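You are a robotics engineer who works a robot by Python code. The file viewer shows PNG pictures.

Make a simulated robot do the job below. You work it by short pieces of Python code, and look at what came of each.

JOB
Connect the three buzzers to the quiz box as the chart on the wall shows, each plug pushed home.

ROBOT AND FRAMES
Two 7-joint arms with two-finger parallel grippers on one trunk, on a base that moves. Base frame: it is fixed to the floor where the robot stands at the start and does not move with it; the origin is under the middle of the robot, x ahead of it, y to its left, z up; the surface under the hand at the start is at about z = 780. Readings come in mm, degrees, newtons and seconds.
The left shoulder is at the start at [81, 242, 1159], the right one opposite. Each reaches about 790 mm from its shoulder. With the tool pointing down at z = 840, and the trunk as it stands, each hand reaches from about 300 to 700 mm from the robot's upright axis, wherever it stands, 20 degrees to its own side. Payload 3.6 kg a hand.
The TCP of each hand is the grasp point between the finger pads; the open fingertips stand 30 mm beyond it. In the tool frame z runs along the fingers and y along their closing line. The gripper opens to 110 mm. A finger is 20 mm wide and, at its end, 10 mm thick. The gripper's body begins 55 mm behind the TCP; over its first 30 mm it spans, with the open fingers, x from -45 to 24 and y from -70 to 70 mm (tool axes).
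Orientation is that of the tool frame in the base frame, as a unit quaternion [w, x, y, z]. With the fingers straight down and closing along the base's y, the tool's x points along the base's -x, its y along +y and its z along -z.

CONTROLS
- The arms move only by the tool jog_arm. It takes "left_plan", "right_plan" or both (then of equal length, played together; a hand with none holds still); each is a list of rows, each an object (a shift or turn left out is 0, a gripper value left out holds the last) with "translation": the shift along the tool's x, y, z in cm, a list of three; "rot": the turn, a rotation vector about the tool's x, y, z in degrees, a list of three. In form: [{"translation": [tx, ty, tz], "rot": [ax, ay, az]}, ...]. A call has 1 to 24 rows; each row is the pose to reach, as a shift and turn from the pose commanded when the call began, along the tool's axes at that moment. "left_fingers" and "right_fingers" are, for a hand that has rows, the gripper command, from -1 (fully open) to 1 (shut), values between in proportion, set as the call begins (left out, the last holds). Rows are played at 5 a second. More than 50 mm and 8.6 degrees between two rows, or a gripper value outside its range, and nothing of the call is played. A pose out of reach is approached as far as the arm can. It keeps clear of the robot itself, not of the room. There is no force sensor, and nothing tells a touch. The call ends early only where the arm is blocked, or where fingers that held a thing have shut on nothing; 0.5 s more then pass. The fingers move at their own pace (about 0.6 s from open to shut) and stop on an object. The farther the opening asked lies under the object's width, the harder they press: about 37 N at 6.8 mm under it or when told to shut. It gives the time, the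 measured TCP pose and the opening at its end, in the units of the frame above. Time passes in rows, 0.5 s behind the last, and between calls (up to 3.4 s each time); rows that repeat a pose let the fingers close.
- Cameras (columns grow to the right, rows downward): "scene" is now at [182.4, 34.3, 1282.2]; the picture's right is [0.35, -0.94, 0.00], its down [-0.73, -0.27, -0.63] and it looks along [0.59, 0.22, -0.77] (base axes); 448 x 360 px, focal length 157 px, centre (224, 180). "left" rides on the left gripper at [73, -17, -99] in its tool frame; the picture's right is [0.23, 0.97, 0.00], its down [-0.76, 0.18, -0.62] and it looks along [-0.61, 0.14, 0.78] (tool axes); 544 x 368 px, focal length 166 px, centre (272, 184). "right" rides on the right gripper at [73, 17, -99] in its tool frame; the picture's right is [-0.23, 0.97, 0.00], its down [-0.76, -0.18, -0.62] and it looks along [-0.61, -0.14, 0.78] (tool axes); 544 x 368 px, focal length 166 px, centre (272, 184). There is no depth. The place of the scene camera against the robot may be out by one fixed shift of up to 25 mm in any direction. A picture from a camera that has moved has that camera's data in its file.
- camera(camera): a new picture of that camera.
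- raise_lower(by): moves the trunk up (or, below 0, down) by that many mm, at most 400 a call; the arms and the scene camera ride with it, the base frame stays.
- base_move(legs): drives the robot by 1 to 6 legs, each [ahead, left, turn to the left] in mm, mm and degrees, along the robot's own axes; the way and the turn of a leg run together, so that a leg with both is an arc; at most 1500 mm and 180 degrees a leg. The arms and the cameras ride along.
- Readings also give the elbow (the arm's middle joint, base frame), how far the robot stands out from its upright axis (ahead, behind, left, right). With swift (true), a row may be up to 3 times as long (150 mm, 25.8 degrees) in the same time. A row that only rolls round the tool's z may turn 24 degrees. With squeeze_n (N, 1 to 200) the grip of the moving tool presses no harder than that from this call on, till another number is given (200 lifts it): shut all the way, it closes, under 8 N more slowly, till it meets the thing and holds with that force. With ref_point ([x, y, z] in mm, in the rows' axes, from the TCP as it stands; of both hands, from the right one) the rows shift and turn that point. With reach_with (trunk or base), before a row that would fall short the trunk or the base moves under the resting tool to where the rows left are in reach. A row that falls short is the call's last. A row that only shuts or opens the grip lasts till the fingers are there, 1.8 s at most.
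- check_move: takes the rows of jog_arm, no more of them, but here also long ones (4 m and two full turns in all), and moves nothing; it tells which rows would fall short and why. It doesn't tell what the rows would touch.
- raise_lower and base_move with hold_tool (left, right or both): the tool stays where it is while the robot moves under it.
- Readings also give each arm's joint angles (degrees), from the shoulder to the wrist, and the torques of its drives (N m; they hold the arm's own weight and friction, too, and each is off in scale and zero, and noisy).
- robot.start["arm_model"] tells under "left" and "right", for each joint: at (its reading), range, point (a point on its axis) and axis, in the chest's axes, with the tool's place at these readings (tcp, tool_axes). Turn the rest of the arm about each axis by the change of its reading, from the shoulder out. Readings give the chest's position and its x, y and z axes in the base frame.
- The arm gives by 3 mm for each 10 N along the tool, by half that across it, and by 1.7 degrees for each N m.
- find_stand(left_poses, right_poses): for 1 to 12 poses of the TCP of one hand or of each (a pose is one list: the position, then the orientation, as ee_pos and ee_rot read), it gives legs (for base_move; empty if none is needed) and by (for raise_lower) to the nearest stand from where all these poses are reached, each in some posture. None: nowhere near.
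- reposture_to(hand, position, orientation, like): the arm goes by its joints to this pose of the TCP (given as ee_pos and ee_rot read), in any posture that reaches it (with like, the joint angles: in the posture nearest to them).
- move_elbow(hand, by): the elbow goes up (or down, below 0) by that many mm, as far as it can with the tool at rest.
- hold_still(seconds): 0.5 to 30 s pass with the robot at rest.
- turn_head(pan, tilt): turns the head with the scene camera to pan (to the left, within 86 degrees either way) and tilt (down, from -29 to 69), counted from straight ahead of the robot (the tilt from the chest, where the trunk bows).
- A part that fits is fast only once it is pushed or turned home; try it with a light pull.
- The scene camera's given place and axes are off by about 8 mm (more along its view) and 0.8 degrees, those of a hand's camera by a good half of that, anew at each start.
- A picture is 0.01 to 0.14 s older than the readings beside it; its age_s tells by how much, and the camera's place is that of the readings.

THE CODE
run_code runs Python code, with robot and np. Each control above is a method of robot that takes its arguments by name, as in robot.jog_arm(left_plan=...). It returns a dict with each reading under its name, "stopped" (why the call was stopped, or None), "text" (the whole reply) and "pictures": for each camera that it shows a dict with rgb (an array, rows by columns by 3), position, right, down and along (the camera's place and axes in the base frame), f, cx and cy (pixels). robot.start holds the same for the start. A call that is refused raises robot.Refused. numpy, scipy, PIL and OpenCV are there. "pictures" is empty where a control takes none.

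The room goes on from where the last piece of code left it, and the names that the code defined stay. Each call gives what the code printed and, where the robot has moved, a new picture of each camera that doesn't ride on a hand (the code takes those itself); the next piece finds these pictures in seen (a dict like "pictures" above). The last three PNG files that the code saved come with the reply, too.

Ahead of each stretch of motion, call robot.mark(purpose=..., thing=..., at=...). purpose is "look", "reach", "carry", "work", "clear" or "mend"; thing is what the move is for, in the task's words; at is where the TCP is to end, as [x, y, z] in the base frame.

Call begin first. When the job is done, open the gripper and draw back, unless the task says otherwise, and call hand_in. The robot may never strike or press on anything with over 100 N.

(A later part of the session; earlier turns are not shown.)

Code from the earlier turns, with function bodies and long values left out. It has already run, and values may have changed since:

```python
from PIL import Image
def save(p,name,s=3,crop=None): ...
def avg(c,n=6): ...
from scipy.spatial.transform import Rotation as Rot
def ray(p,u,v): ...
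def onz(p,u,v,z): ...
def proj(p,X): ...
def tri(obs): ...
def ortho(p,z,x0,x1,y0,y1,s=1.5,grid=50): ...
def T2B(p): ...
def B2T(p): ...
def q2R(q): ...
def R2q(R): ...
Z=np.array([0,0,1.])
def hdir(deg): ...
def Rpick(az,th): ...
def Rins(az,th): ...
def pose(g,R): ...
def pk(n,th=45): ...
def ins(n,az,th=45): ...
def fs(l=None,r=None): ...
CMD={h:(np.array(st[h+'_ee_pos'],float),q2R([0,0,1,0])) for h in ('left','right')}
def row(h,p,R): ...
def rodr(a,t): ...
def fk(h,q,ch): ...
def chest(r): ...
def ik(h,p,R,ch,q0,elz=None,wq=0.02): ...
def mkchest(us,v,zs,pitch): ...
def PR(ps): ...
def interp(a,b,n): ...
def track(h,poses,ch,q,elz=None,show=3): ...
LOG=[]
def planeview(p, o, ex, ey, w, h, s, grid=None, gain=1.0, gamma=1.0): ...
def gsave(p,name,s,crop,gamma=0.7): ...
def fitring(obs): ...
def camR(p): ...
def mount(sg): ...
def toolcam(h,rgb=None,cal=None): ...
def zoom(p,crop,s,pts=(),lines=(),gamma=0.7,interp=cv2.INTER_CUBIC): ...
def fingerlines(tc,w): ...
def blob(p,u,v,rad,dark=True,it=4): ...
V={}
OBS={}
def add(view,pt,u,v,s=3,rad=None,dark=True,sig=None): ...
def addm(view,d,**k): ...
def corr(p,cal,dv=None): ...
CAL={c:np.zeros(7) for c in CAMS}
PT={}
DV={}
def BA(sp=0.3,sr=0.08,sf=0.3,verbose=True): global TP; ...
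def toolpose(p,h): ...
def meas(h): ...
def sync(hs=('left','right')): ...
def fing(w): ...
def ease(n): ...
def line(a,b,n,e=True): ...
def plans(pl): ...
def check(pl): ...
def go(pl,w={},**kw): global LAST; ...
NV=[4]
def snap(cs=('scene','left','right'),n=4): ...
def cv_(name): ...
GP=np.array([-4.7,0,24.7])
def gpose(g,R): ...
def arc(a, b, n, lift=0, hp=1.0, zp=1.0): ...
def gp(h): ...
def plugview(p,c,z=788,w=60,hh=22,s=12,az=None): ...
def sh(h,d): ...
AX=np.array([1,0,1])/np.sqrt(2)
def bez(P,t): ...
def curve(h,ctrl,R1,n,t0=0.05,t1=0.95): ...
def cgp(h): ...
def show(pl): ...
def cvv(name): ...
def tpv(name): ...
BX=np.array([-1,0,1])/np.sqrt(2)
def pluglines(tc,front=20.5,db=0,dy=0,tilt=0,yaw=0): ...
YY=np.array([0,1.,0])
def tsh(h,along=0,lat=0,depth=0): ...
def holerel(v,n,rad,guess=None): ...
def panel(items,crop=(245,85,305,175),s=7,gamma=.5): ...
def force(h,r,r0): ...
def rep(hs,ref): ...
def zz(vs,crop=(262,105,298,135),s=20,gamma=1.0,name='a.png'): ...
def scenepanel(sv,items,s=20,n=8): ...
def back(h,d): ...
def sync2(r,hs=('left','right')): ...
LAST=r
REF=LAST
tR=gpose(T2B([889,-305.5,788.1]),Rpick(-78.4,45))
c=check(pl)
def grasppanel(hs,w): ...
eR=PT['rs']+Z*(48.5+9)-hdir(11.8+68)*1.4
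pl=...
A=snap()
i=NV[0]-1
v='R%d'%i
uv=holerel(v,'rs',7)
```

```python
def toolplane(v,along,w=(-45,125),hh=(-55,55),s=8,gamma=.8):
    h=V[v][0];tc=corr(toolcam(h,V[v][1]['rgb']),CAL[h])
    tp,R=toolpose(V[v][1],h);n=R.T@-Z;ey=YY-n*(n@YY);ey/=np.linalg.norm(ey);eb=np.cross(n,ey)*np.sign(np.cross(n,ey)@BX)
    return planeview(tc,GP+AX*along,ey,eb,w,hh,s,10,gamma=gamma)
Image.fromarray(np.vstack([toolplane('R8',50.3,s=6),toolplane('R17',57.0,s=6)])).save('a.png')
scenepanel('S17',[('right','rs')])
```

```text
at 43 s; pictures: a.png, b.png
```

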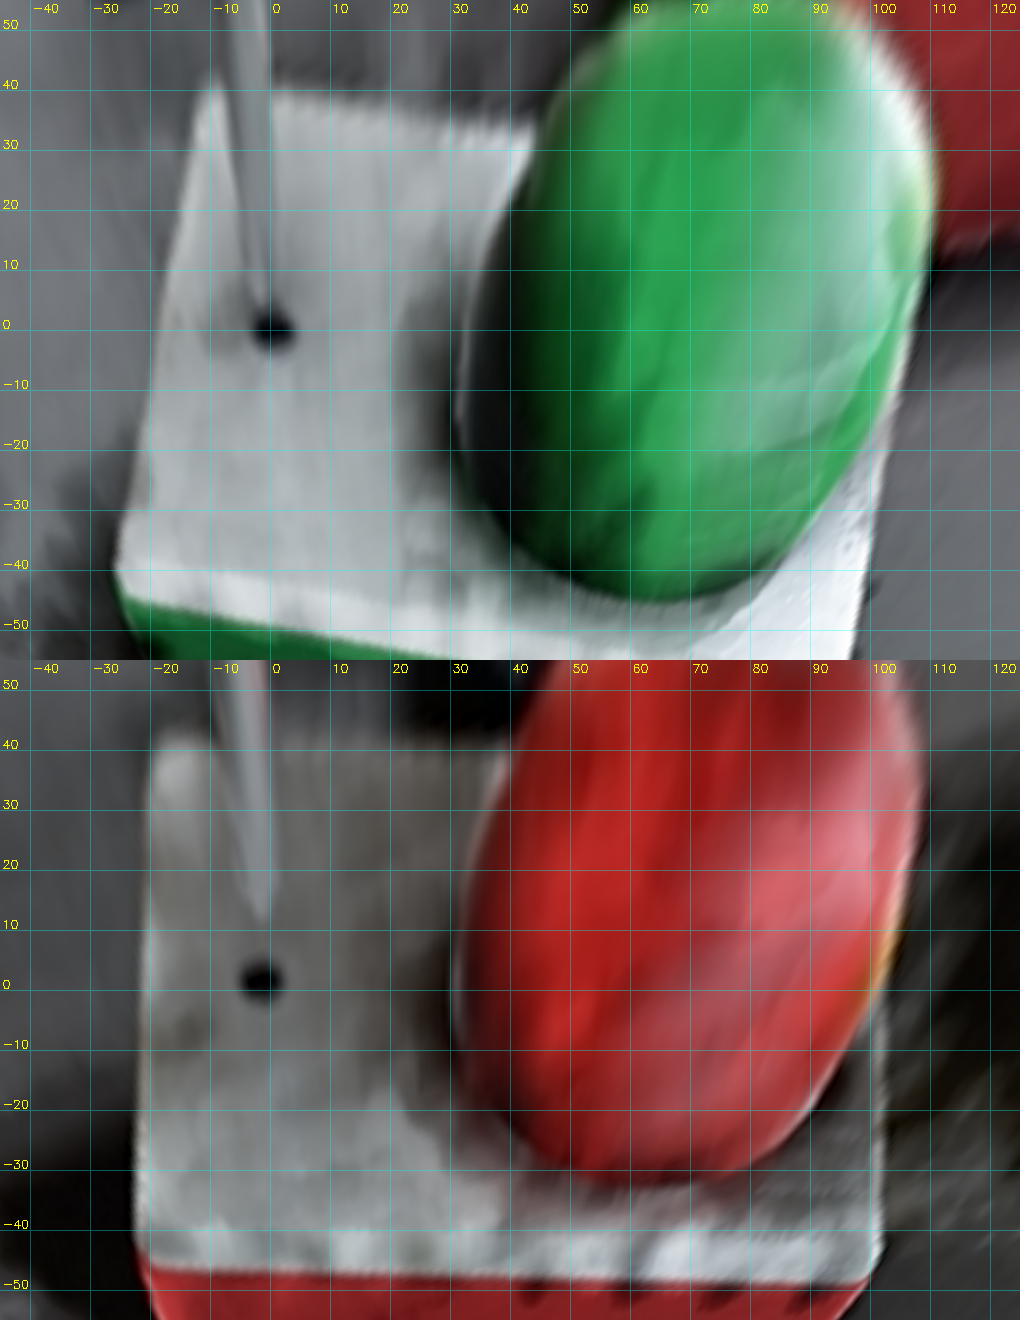

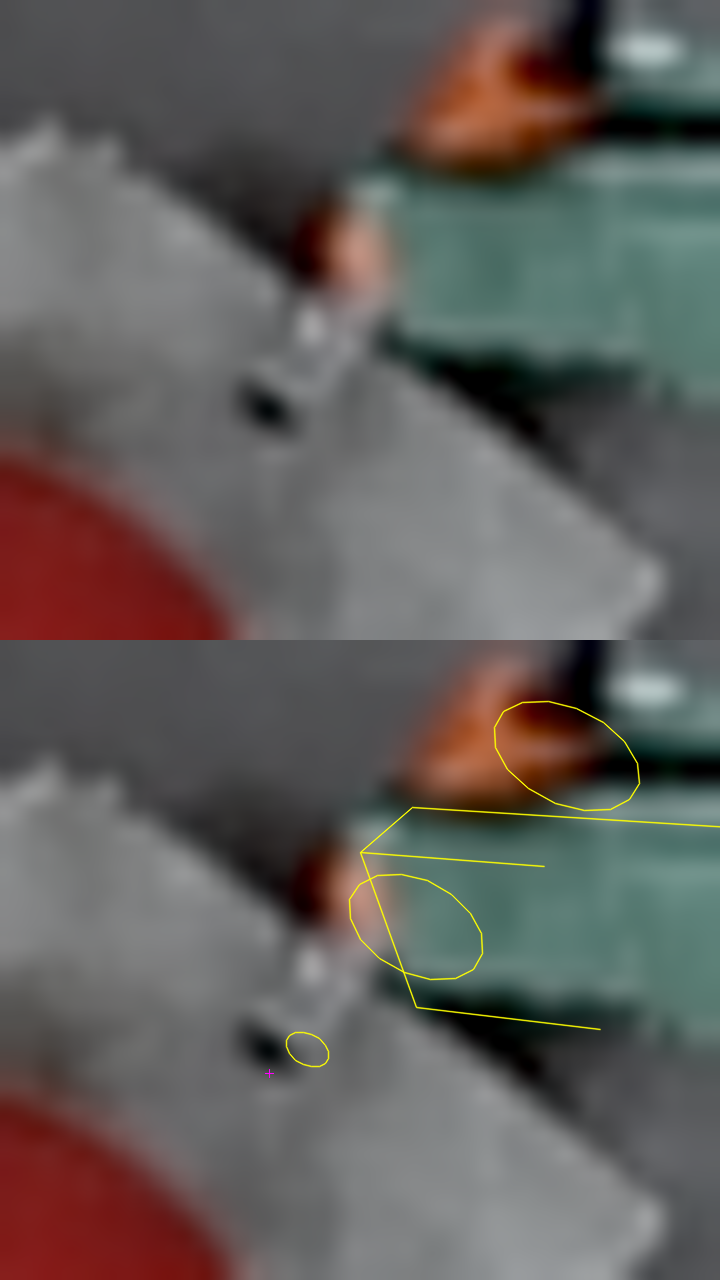

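```python
from scipy.ndimage import gaussian_filter1d,map_coordinates
def planefun(v,along):
    h=V[v][0];tc=corr(toolcam(h,V[v][1]['rgb']),CAL[h])
    tp,R=toolpose(V[v][1],h);n=R.T@-Z;ey=YY-n*(n@YY);ey/=np.linalg.norm(ey);eb=np.cross(n,ey)*np.sign(np.cross(n,ey)@BX)
    g=np.array(tc['rgb'],float).mean(2)
    def f(a,b):
        a,b=np.broadcast_arrays(a,b);uv=proj(tc,GP+AX*along+a[...,None]*ey+b[...,None]*eb)-.5
        return map_coordinates(g,[uv[...,1],uv[...,0]],order=3)
    def inv(uv):
        o,d=ray(tc,*uv);X=o+d*((GP+AX*along-o)@n)/(d@n)-GP-AX*along;return X@ey,X@eb
    return f,inv
def edge(f,a0,sl,bs,sg):
    out=[]
    for b in bs:
        a=a0+sl*(b+40)+np.arange(-4,4,.05);d=gaussian_filter1d(f(a,np.array(b,float)),8,order=1)*sg;out.append(a[np.argmax(d)])
    return np.array(out)
for v,al,aL,aR,sl,uv in (('R7',62.5,-20,105,.175,OBS[('R7','gs')][:2]),('R8',50.3,-26,98.7,.175,(269.41,119.0)),('R17',57.0,-22.7,102,.02,(266.94,113.7))):
    f,inv=planefun(v,al);b1=np.arange(-35,30,1.);b2=np.arange(-48,-25,1.) if sl>.1 else np.arange(-38,-12,1.)
    e1=edge(f,aL,sl,b1,1);e2=edge(f,aR,sl,b2,-1);k1=np.polyfit(b1,e1,1);k2=np.polyfit(b2,e2,1);bm=b2.mean()
    print(v,k1,k2,'len',(np.polyval(k2,bm)-np.polyval(k1,bm))/np.hypot(1,k1[0]),'hole',np.round(inv(uv),2),np.std(e1-np.polyval(k1,b1)),np.std(e2-np.polyval(k2,b2)))
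```

```text
R7 [  0.19 -13.96] [  0.19 111.86] len 123.62270337423219 hole [5.94 1.4 ] 0.20796556745247707 0.06760135567593921
R8 [  0.18 -18.56] [  0.18 106.38] len 122.98488561034726 hole [ 0.21 -0.17] 0.22663177640477697 0.11457236104360027
R17 [  0.03 -21.49] [  0.03 102.84] len 124.29008163586754 hole [-1.45  1.33] 0.08581099636935824 0.24267723821175965
at 43 s; pictures: none, as the robot has not moved
```

```python
REF=LAST
robot.mark(purpose='work',thing='push the plug into the red buzzer',at=tsh('right',38)[0].tolist())
pl={'right':[tsh('right',2.5,-1.0,-.3),tsh('right',6,-1.3,-.4),tsh('right',10,-1.3,-.4),tsh('right',14,-1.3,-.4)]}
r=go(pl);rep(pl,REF);A=snap(('scene','right'));i=NV[0]-1
holerel('R%d'%i,'rs',0)
zz([['R17','R%d'%i]],crop=(262,104,298,140))
```

```text
t 43.7 stopped None chest [246.2, 82.0, 1062.7] out [617.0, 316.0, 452.0, 563.0] [153.3, 42.5, 23.0]
right ee [669.7, 114.0, 883.8] err [-0.02  0.58  0.28] camerr [-1.82  0.61  1.26] [ 0.15 -0.06 -0.1 ] w 11.6
   q [103.0, 61.0, -94.9, 128.6, 84.5, -47.5, 29.2] tq [10.64, 2.04, 5.87, -0.78, -0.65, 0.02, 0.02] elbowT [ 542. -426. 1045.]
right force on hand: along -2.2 lat 2.7 depth -0.8
view 18
R18 rs seen: along 44.8 lat -0.5 depth 1.4 | by pose: lat -0.5 depth 1.4 [269.83 125.28]
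at 44 s; pictures: scene, a.png
```

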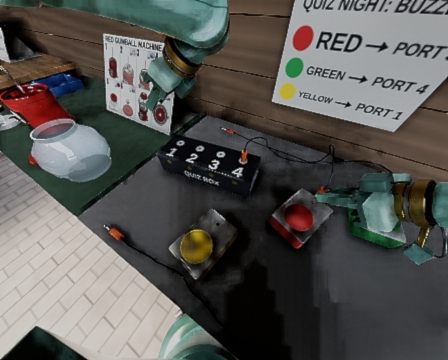

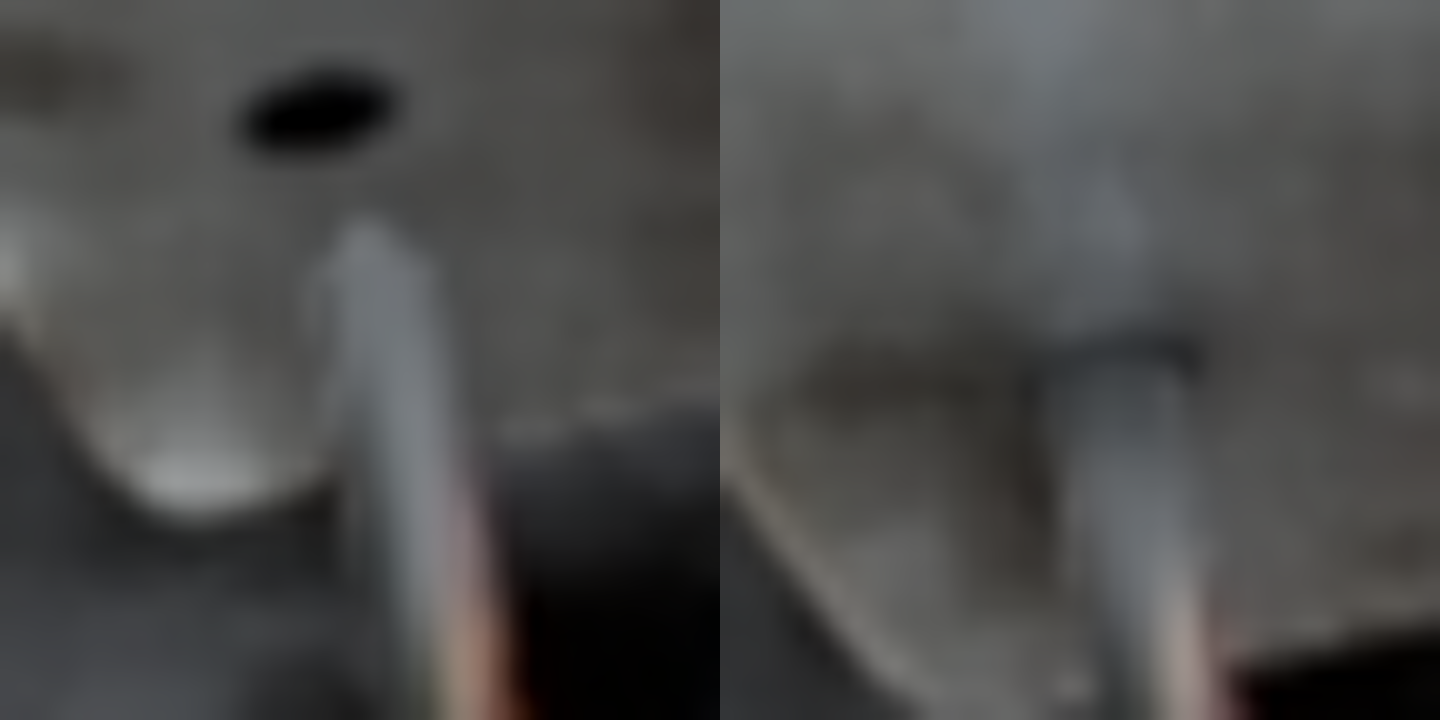

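```python
pl={'right':line(CMD['right'],tsh('right',32,0.4,0),6)}
r=go(pl);rep(pl,REF);A=snap(('scene','right'));i=NV[0]-1
holerel('R%d'%i,'rs',0)
zz([['R11','R%d'%i]],crop=(250,120,305,175),s=14,gamma=.6)
```

```text
t 45.2 stopped None chest [244.1, 81.8, 1063.5] out [615.0, 316.0, 452.0, 563.0] [153.3, 42.4, 23.0]
right ee [668.3, 113.4, 859.1] err [-1.03 -0.09  7.58] camerr [-1.93  0.06  7.2 ] [ 0.91 -0.36 -0.11] w 11.6
   q [98.7, 60.9, -95.4, 127.7, 78.7, -44.2, 28.7] tq [3.82, 3.01, -0.3, -1.19, -0.13, -1.55, -0.02] elbowT [ 543. -424. 1032.]
right force on hand: along -16.9 lat 1.7 depth -0.8
view 19
R19 rs seen: along 19.1 lat -0.9 depth 1.5 | by pose: lat -0.9 depth 1.5 [273.82 151.08]
at 45 s; pictures: scene, a.png
```

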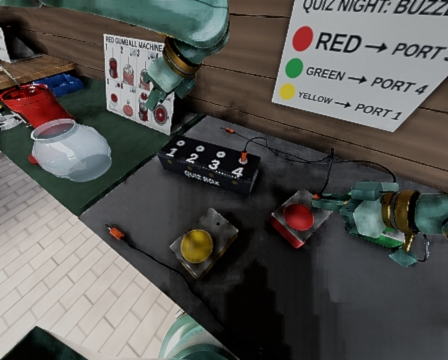

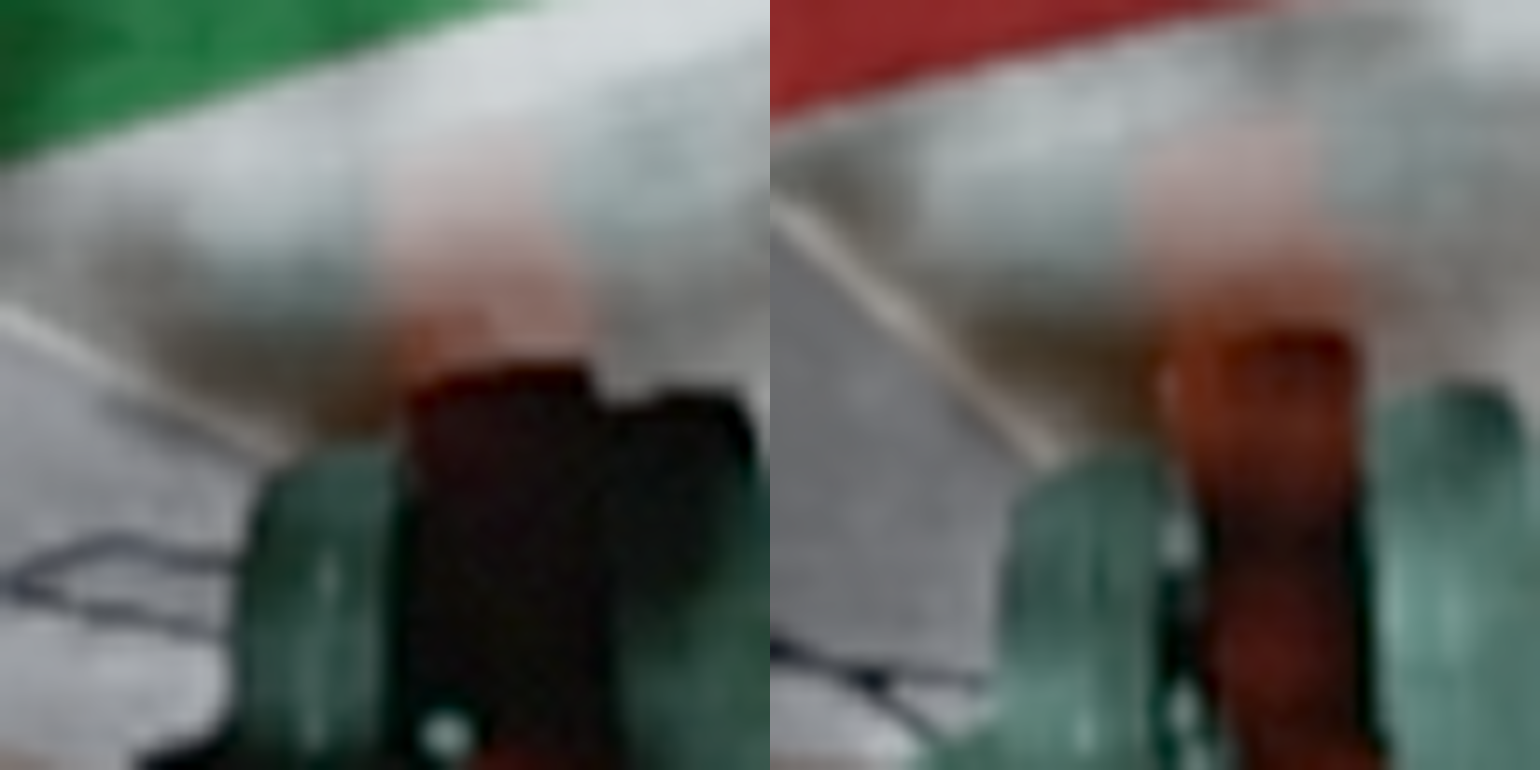

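```python
robot.mark(purpose='work',thing='light pull on the plug in the red buzzer',at=tsh('right',-10.5)[0].tolist())
pl={'right':line(CMD['right'],tsh('right',-10.5),3)}
r=go(pl);rep(pl,REF);A=snap(('scene','right'));i=NV[0]-1
holerel('R%d'%i,'rs',0)
zz([['R19','R%d'%i]],crop=(250,120,305,175),s=14,gamma=.6)
gsave(A['right'],'right.png',2.5,None)
```

```text
t 46.0 stopped None chest [246.5, 82.5, 1062.8] out [617.0, 316.0, 452.0, 563.0] [153.3, 42.5, 23.0]
right ee [669.4, 113.6, 860.0] err [ 0.07  0.11 -2.02] camerr [-0.48 -0.16 -1.66] [ 0.01 -0.02 -0.18] w 11.6
   q [99.4, 60.7, -95.4, 127.8, 80.0, -45.6, 29.2] tq [12.85, 1.76, 7.46, 0.28, -0.63, 0.53, 0.11] elbowT [ 544. -424. 1033.]
right force on hand: along 3.1 lat 1.5 depth 0.8
view 20
R20 rs seen: along 20.3 lat 0.5 depth 2.0 | by pose: lat 0.5 depth 2.0 [275.13 149.65]
at 46 s; pictures: scene, a.png, right.png
```

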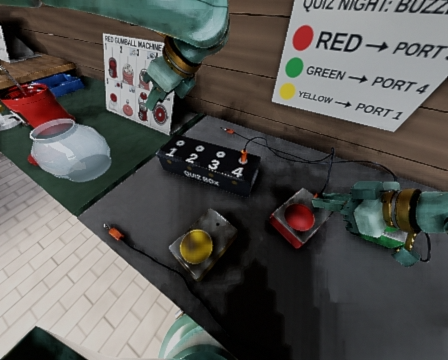

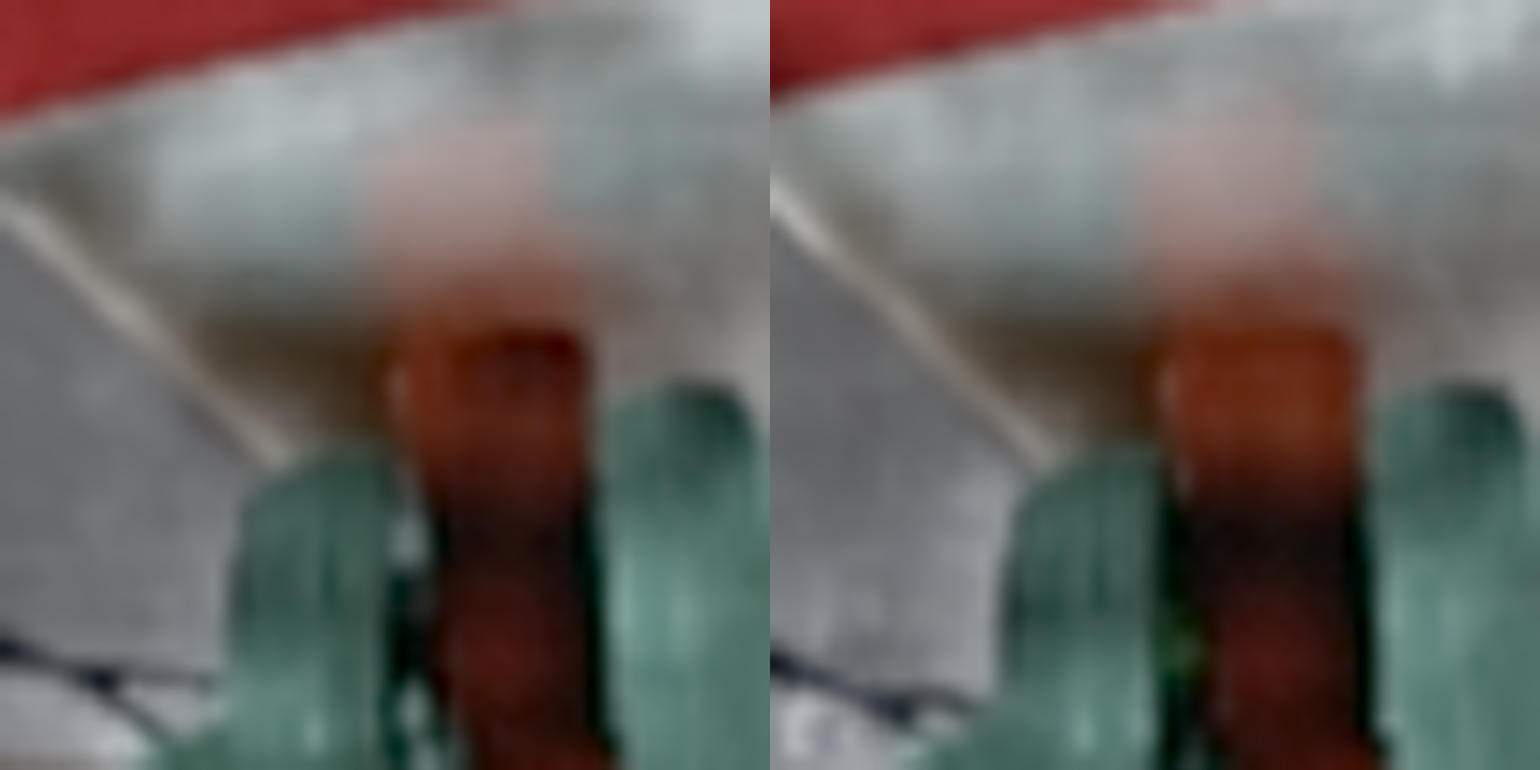

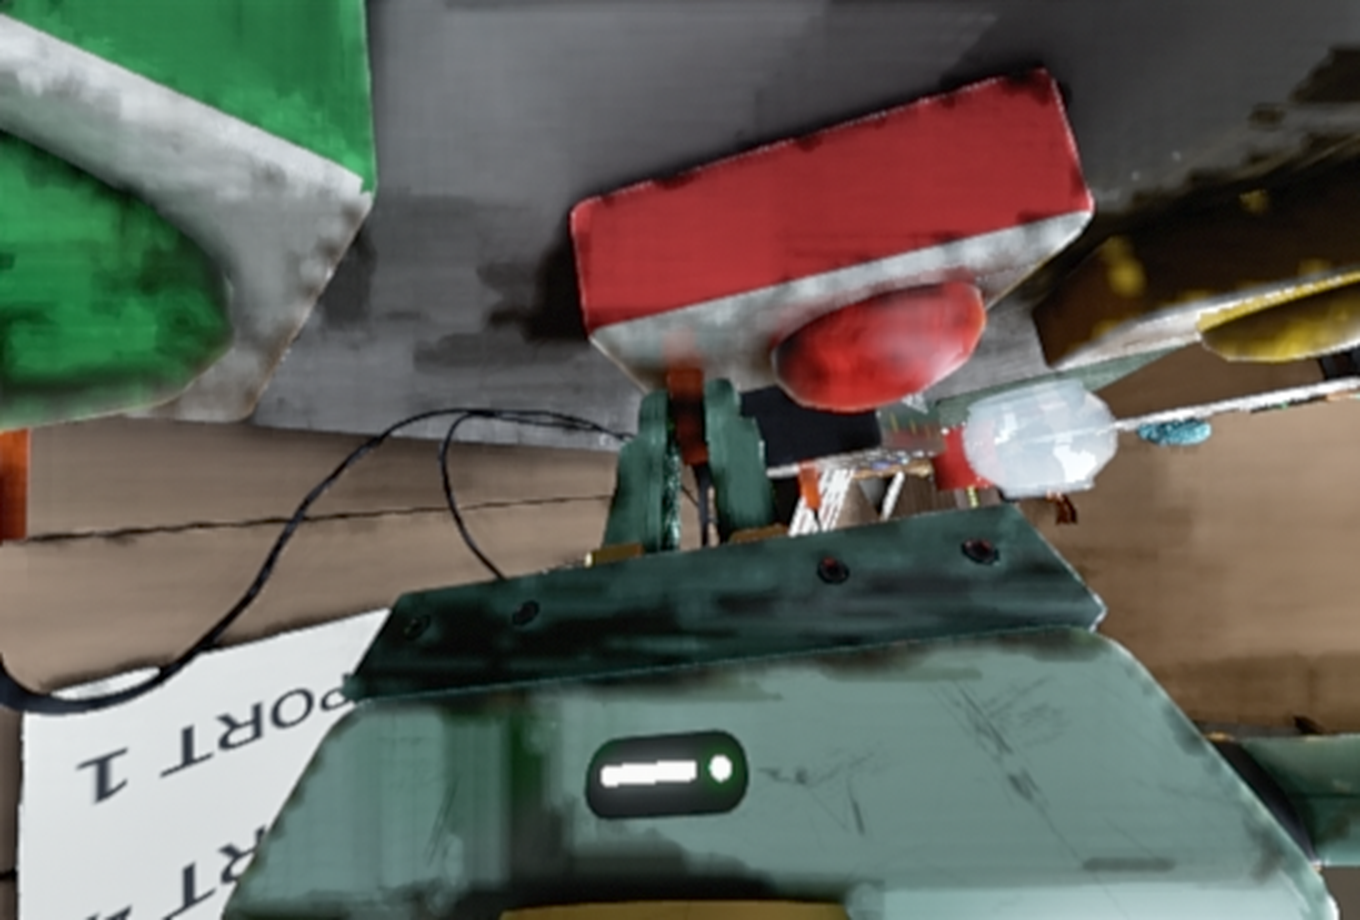

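```python
def RF(p):
    x,y,hd=LAST['robot x, y, heading'];return np.array([x,y,0])+Rot.from_euler('z',hd,degrees=True).apply(p)
hd=LAST['robot x, y, heading'][2]
e=RF([465,-322,905]);print(B2T(e))
robot.mark(purpose='clear',thing='plug in the red buzzer',at=gpose(e,Rpick(hd-90,45))[0].tolist())
r=go({'right':[tsh('right',1.6)]},{'right':32})
pl={'right':curve('right',[back('right',120),e+T2B([-20,60,55]),e],Rpick(hd-90,45),18,t0=.12,t1=1)}
show(pl);c=check(pl);print(c)
q=track('right',pl['right'],chest(LAST),np.array(LAST['right_joint angles']),show=3)
if 'every row' in c:
    r=go(pl);A=snap();save(A['scene'],'scene.png',3)
```

```text
[ 677.44 -215.3   905.  ]
t 46.7 stopped None chest [246.2, 82.4, 1063.1] out [617.0, 316.0, 452.0, 563.0] [153.3, 42.4, 23.0]
right ee [670.1, 114.0, 859.3] err [ 0.77  0.51 -1.12] camerr [ 0.01 -1.34  0.25] [ 0.1   0.08 -0.19] w 31.8
   q [99.5, 60.7, -95.4, 127.7, 80.2, -45.7, 29.0] tq [10.52, 1.98, 6.14, 1.04, -0.29, 0.44, 0.15] elbowT [ 544. -424. 1033.]
right
  gp [683. -14. 854.] tip [683. -14. 806.] step 11 0.0
  gp [680. -24. 864.] tip [680. -24. 815.] step 14 0.0
  gp [676. -35. 874.] tip [676. -37. 826.] step 16 3.5
  gp [673. -47. 885.] tip [672. -54. 837.] step 17 4.9
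  gp [669. -60. 896.] tip [669. -71. 849.] step 17 5.5
  gp [667. -74. 906.] tip [666. -90. 860.] step 17 6.0
  gp [664. -89. 915.] tip [ 664. -109.  871.] step 16 6.4
  gp [ 663. -103.  923.] tip [ 663. -129.  881.] step 15 6.7
  gp [ 662. -118.  928.] tip [ 663. -148.  890.] step 14 6.9
  gp [ 662. -132.  932.] tip [ 663. -166.  897.] step 12 7.0
  gp [ 663. -146.  933.] tip [ 665. -184.  903.] step 11 7.0
  gp [ 665. -159.  933.] tip [ 667. -200.  907.] step 11 6.9
  gp [ 666. -172.  930.] tip [ 670. -215.  909.] step 10 6.7
  gp [ 669. -183.  926.] tip [ 674. -228.  910.] step 10 6.4
  gp [ 671. -193.  921.] tip [ 677. -240.  910.] step 10 6.0
  gp [ 673. -202.  916.] tip [ 681. -249.  908.] step 10 5.5
  gp [ 676. -209.  910.] tip [ 684. -257.  907.] step 9 5.0
  gp [ 677. -215.  905.] tip [ 687. -263.  905.] step 8 4.3
every row is in reach
right [105.  66. -95. 131.  92. -52.  24.] err 0.0 elb [ 525. -442. 1053.]
right [118.  64. -95. 130. 113. -76.  23.] err 0.0 elb [ 527. -438. 1088.]
right [ 130.   59. -100.  126.  130. -100.   26.] err 0.0 elb [ 539. -419. 1126.]
right [ 137.   51. -110.  122.  139. -118.   28.] err 0.0 elb [ 552. -390. 1160.]
right [ 139.   43. -120.  120.  142. -129.   30.] err 0.0 elb [ 567. -357. 1179.]
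right [ 138.   36. -128.  119.  141. -135.   32.] err 0.0 elb [ 583. -324. 1182.]
t 50.9 stopped None chest [246.2, 82.5, 1062.8] out [617.0, 316.0, 452.0, 484.0] [153.3, 42.4, 23.0]
right ee [702.8, -57.7, 925.2] err [ 1.18  1.49 -0.59] camerr [0.02 1.18 1.38] [ 0.25  0.21 -0.03] w 31.8
   q [138.0, 36.7, -127.5, 119.4, 141.4, -135.2, 32.1] tq [13.25, -0.13, 5.0, -1.55, -0.4, -0.39, 0.11] elbowT [ 580. -325. 1181.]
view 21
at 51 s; pictures: scene, scene.png
```

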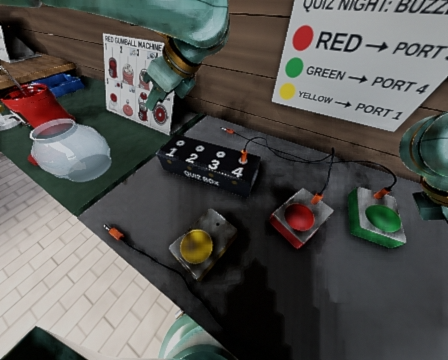

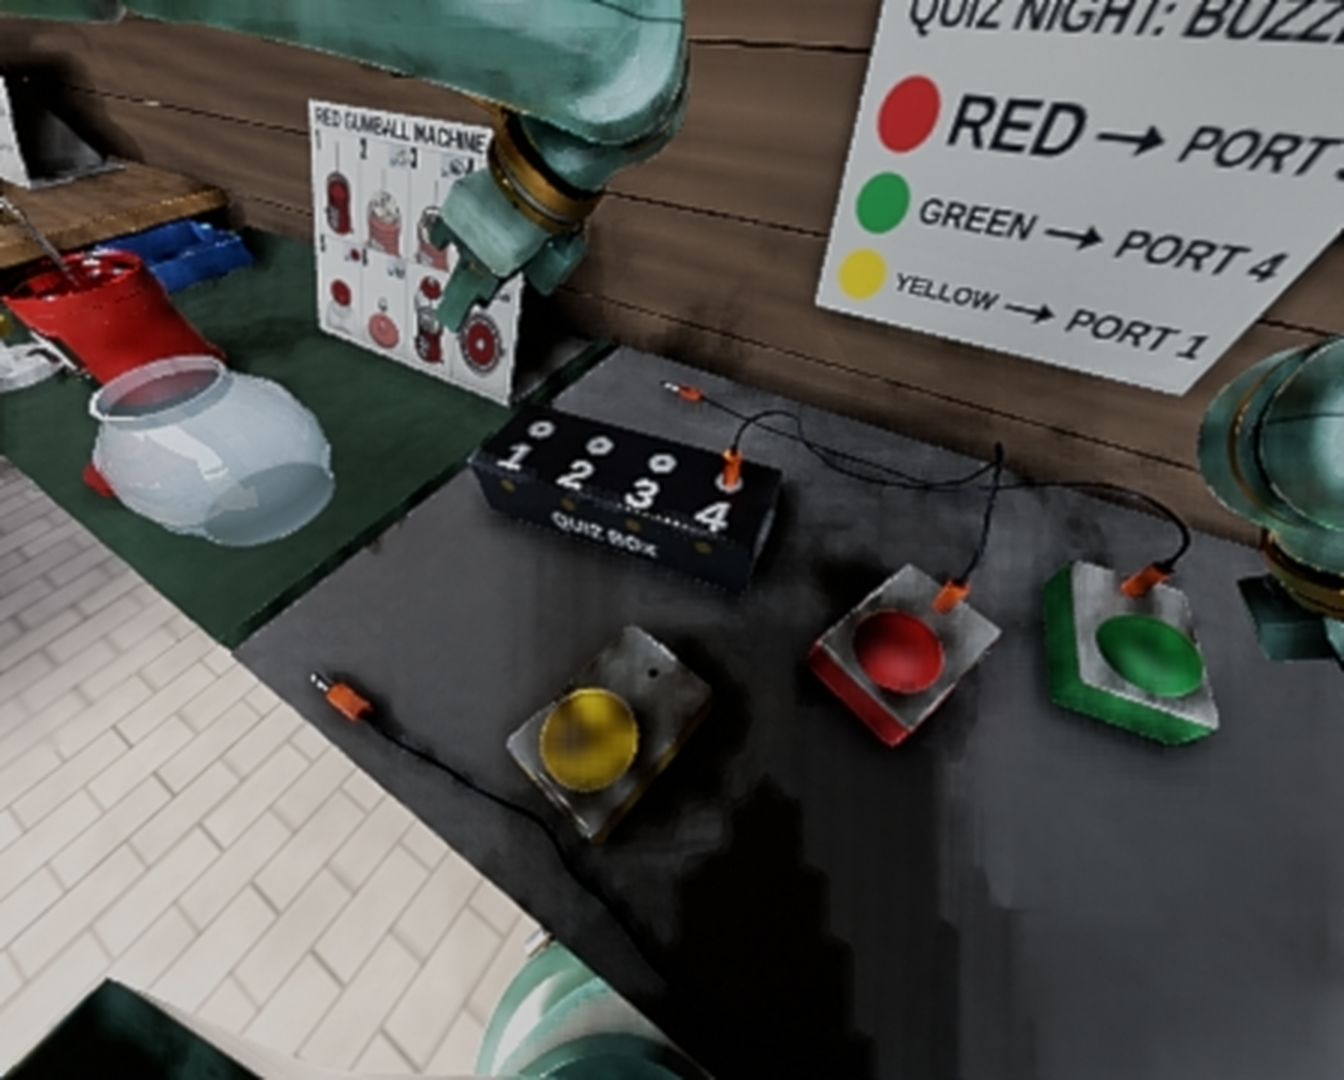

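```python
robot.mark(purpose='reach',thing='left plug of the far lead',at=gpose(T2B([891.4,355.5,788]),Rpick(101.8,45))[0].tolist())
r=robot.base_move(legs=[[0,0,-22]]);LOG.append(r);LAST=r;print(r['robot x, y, heading'],r['stopped'])
sync2(r);A=snap()
save(A['left'],'left.png',3);save(A['scene'],'scene.png',3)
Image.fromarray(plugview(cv_('L%d'%(NV[0]-1)),T2B([891,365,788]))).save('a.png')
```

```text
[150.4, 49.1, 0.4] None
left gp [770.26 219.19 984.32] diff [ 0.25 -0.39  0.99]
right gp [ 555.37 -393.04  904.74] diff [-0.8   1.46  2.72]
view 22
at 53 s; pictures: scene, left.png, scene.png, a.png
```

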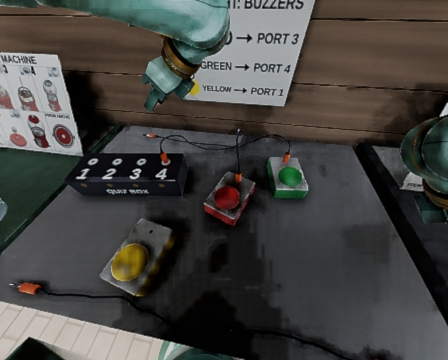

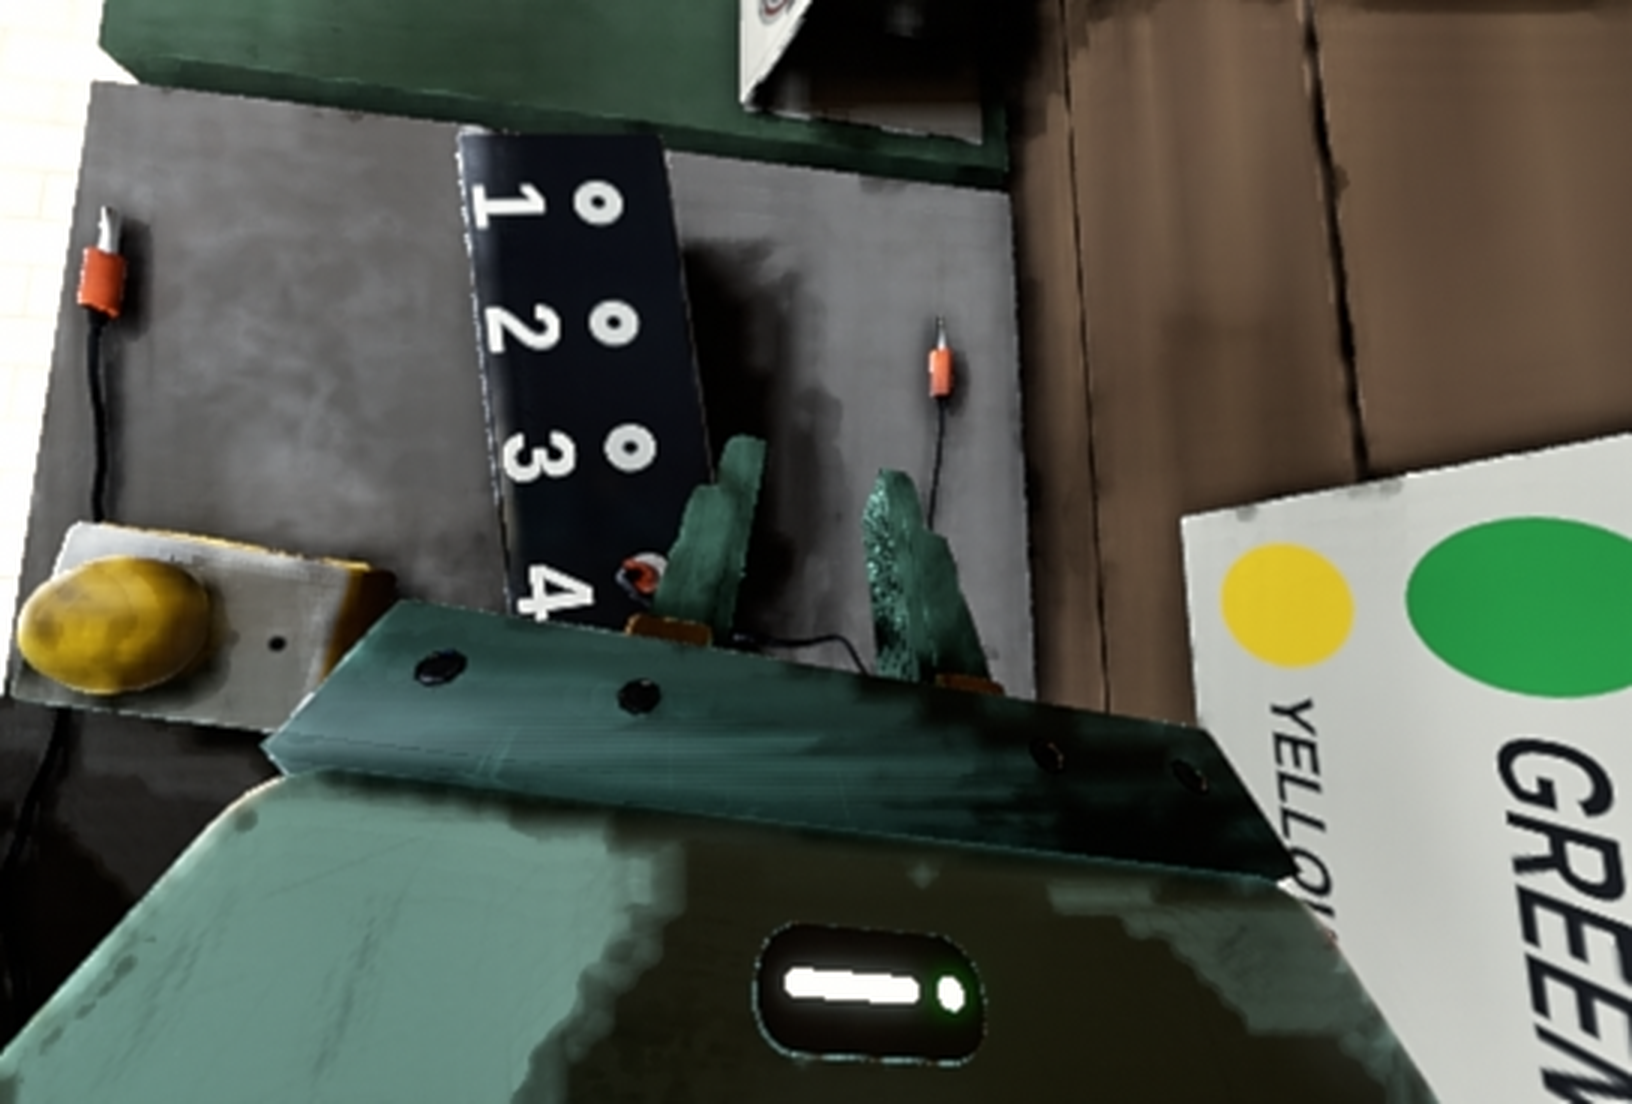

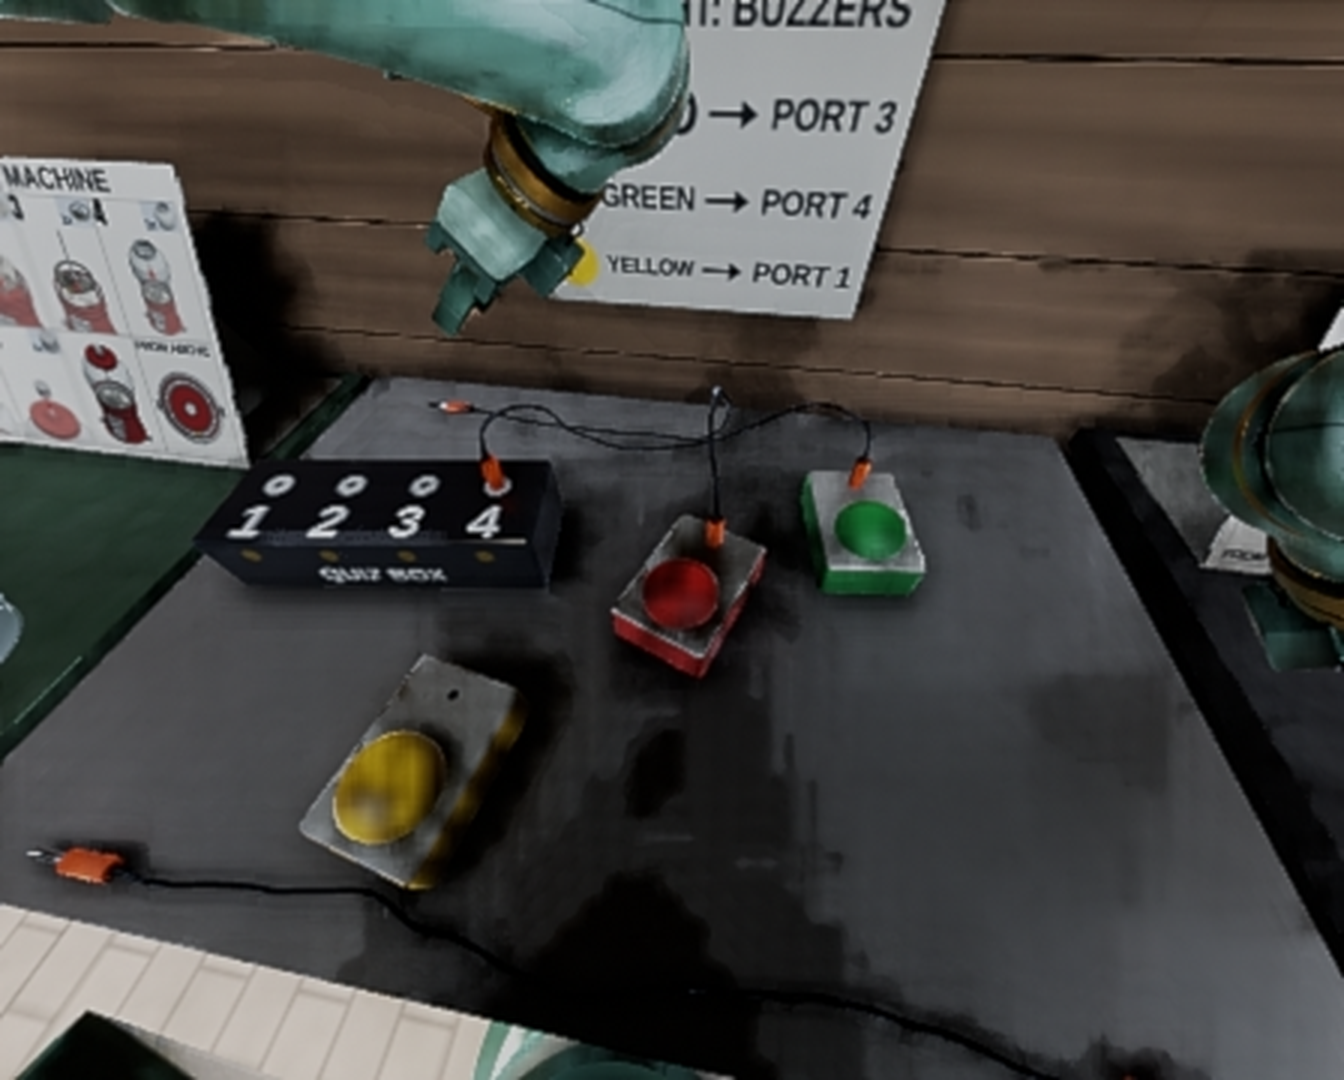

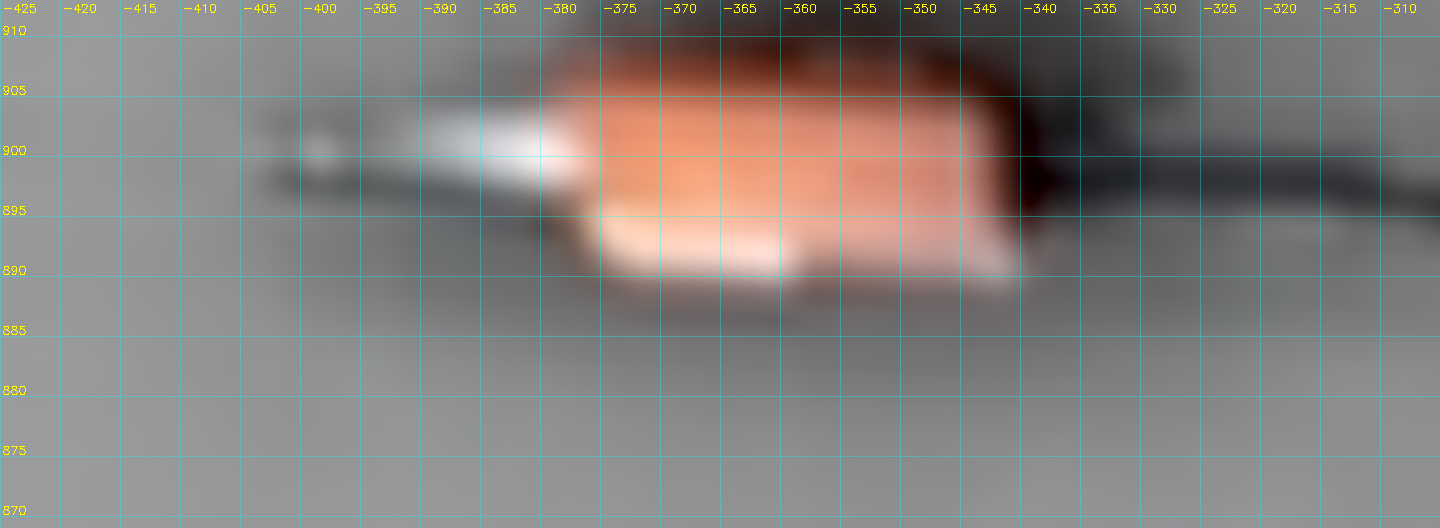

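```python
addm('L22',{'p1':(598,202),'p2':(614,323),'p3':(630,447)},rad=11,dark=False);add('L22','ys',277,644,rad=5.5)
addm('L22',{'cNL':(91,81),'cFL':(1008,195),'nearL':(103,284),'chBL':(1181,517)})
add('R17','rs',266.94,113.7,s=1,sig=.25);add('R17','ys',1331,335,sig=.7)
BA(sp=0.8,sr=0.15,verbose=('p1','p3','ys','rs','nearL','nearR'));print(DV['L22'])
print(B2T(onz(cvv('L22'),940/3,373/3,788)))
REF=LAST
e=T2B([898,356,788.0])
pl={'left':curve('left',[T2B([865,325,975]),e+T2B([-3,-3,95]),e],Rpick(99.5,45),13,t0=0,t1=.8)}
show(pl);c=check(pl);print(c)
if 'every row' in c:
    r=go(pl);A=snap(('scene','left'));grasppanel(['left'],32)
```

```text
chi2 102.26253893763874 dof 228
scene [11.61 -6.93 12.97 -0.54  0.03  0.23  0.17] [1.46 1.76 1.74 0.2  0.16 0.14 0.3 ]
left [ 1.01 -1.46  1.03 -0.03 -0.32 -0.66  0.02] [0.25 0.32 0.42 0.12 0.09 0.08 0.22]
right [-3.79 -1.65 -5.61  0.19 -0.14 -0.23 -0.24] [0.26 0.37 0.47 0.14 0.1  0.08 0.25]
nearL [290.   454.11 786.6 ] [376.74 385.21] [1.02 0.93 1.29]
nearR [ 422.47 -199.62  788.69] [ 372.72 -281.8 ] [1.04 1.11 1.61]
p1 [573.34 540.59 854.95] [671.77 411.92] [0.49 0.6  0.71]
p3 [621.18 409.13 855.15] [691.72 273.46] [0.39 0.43 0.58]
rs [672.57 135.94 825.92] [686.16  -4.47] [0.63 0.79 0.76]
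ys [467.42 273.87 825.15] [513.55 172.49] [0.46 0.54 0.7 ]
[-0.44 -0.67  0.19  0.01  0.06  0.05]
[897.17 358.64 788.  ]
left
  gp [783. 234. 982.] tip [792. 281. 983.] step 19 0.6
  gp [799. 251. 978.] tip [807. 299. 979.] step 24 0.7
  gp [816. 270. 971.] tip [823. 318. 971.] step 26 0.8
  gp [833. 288. 961.] tip [839. 336. 961.] step 27 0.9
  gp [849. 305. 946.] tip [854. 353. 946.] step 27 1.0
  gp [863. 320. 928.] tip [867. 368. 928.] step 27 1.0
  gp [874. 332. 908.] tip [878. 380. 908.] step 27 0.9
  gp [883. 341. 885.] tip [886. 389. 885.] step 26 0.9
  gp [889. 347. 862.] tip [892. 396. 862.] step 25 0.8
  gp [893. 352. 839.] tip [896. 400. 839.] step 23 0.7
  gp [896. 354. 819.] tip [898. 403. 819.] step 21 0.2
  gp [897. 355. 801.] tip [899. 404. 801.] step 18 0.0
  gp [898. 356. 788.] tip [900. 404. 788.] step 13 0.0
every row is in reach
t 55.8 stopped None chest [253.9, 44.1, 1062.2] out [741.0, 293.0, 500.0, 483.0] [150.4, 49.2, 0.4]
left ee [807.6, 518.1, 808.0] err [-0.96 -0.07 -0.79] camerr [-0.57  0.4   0.28] [-0.07 -0.   -0.2 ] w 31.7
   q [101.2, 29.1, -108.3, 43.1, 98.1, -112.4, -26.0] tq [19.58, 0.42, 3.06, -0.74, -0.46, -0.67, 0.1] elbowT [ 625.  296. 1021.]
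view 23
left [897.57 356.48 788.26]
at 56 s; pictures: scene, a.png
```

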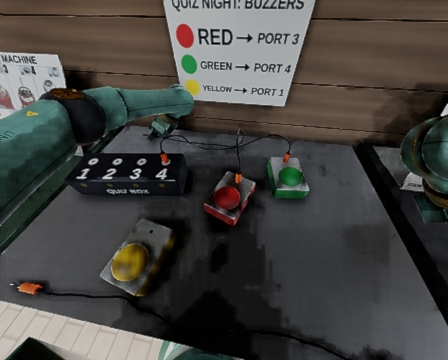

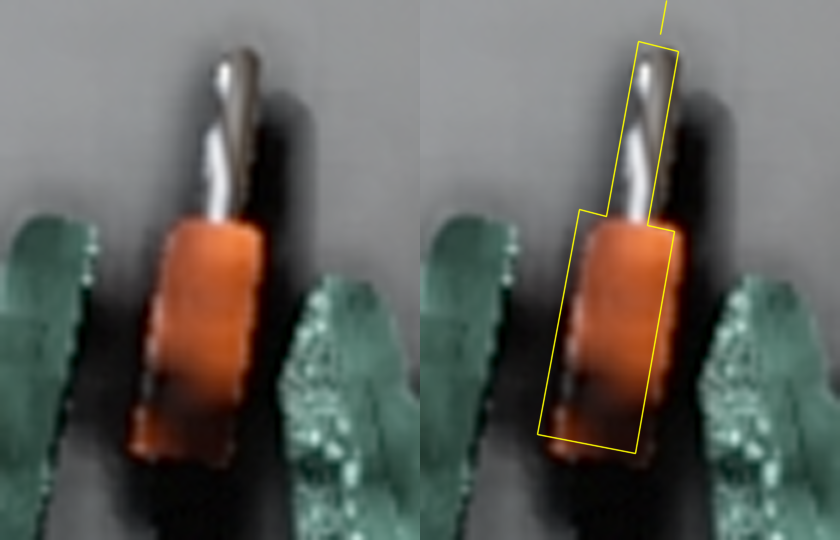

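```python
REF=LAST
r=go({'left':[tsh('left',0,0.8,0.6)]*2},{'left':0});rep(['left'],REF);A=snap(('scene','left'));grasppanel(['left'],12)
import shutil;shutil.copy('a.png','g.png')
eL=PT['p3']+Z*(48.5+12)-hdir(11.8-75)*1.2
pl={'left':curve('left',[cgp('left')+T2B([-8,-20,150]),eL+T2B([25,5,55]),eL],Rins(11.8-75,45),17)}
c=check(pl);print(c);print([B2T(p+R@(GP+48.5*AX)).round().tolist() for p,R in pl['left']])
if 'every row' in c and 10.5<r['left_width']<13:
    robot.mark(purpose='carry',thing='left plug of the far lead to port 3',at=pl['left'][-1][0].tolist())
    r=go(pl);A=snap();i=NV[0]-1
    gsave(A['left'],'left.png',3,None)
    v='L%d'%i;uv=holerel(v,'p3',5.5);panel([(v,uv)],crop=(245,80,305,175),s=9)
```

```text
t 56.5 stopped None chest [253.8, 44.0, 1062.2] out [742.0, 293.0, 498.0, 483.0] [150.4, 49.2, 0.4]
left ee [807.9, 518.2, 808.4] err [-1.45 -0.1   0.21] camerr [-1.03  0.31  1.19] [ 0.    0.04 -0.21] w 11.7
   q [101.2, 29.0, -108.2, 42.8, 98.0, -112.4, -26.1] tq [18.46, -0.05, 3.25, -0.88, -0.43, -0.51, 0.1] elbowT [ 627.  292. 1024.]
left force on hand: along -0.3 lat -0.8 depth -1.2
view 24
left [897.89 356.49 788.6 ]
every row is in reach
[[899.0, 402.0, 802.0], [895.0, 399.0, 816.0], [889.0, 394.0, 832.0], [879.0, 388.0, 847.0], [866.0, 381.0, 861.0], [850.0, 371.0, 874.0], [831.0, 361.0, 884.0], [810.0, 350.0, 891.0], [789.0, 338.0, 896.0], [768.0, 326.0, 898.0], [749.0, 315.0, 898.0], [732.0, 305.0, 895.0], [718.0, 295.0, 890.0], [707.0, 287.0, 885.0], [699.0, 281.0, 879.0], [694.0, 276.0, 873.0], [691.0, 275.0, 867.0]]
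t 60.3 stopped None chest [253.8, 44.3, 1062.1] out [526.0, 293.0, 613.0, 483.0] [150.4, 49.2, 0.4]
left ee [611.4, 430.0, 930.9] err [0.13 1.24 1.1 ] camerr [-0.74 -1.18  1.6 ] [ 0.18 -0.15 -0.04] w 11.8
   q [108.3, 95.6, -90.2, 112.1, 146.8, -73.9, -35.2] tq [6.19, -1.16, 6.65, 0.33, 0.64, 0.38, 0.02] elbowT [ 382.  533. 1055.]
view 25
L25 p3 seen: along 62.1 lat 0.4 depth 2.7 | by pose: lat 0.9 depth 0.6 [282.3  105.16]
at 60 s; pictures: scene, g.png, left.png, a.png
```

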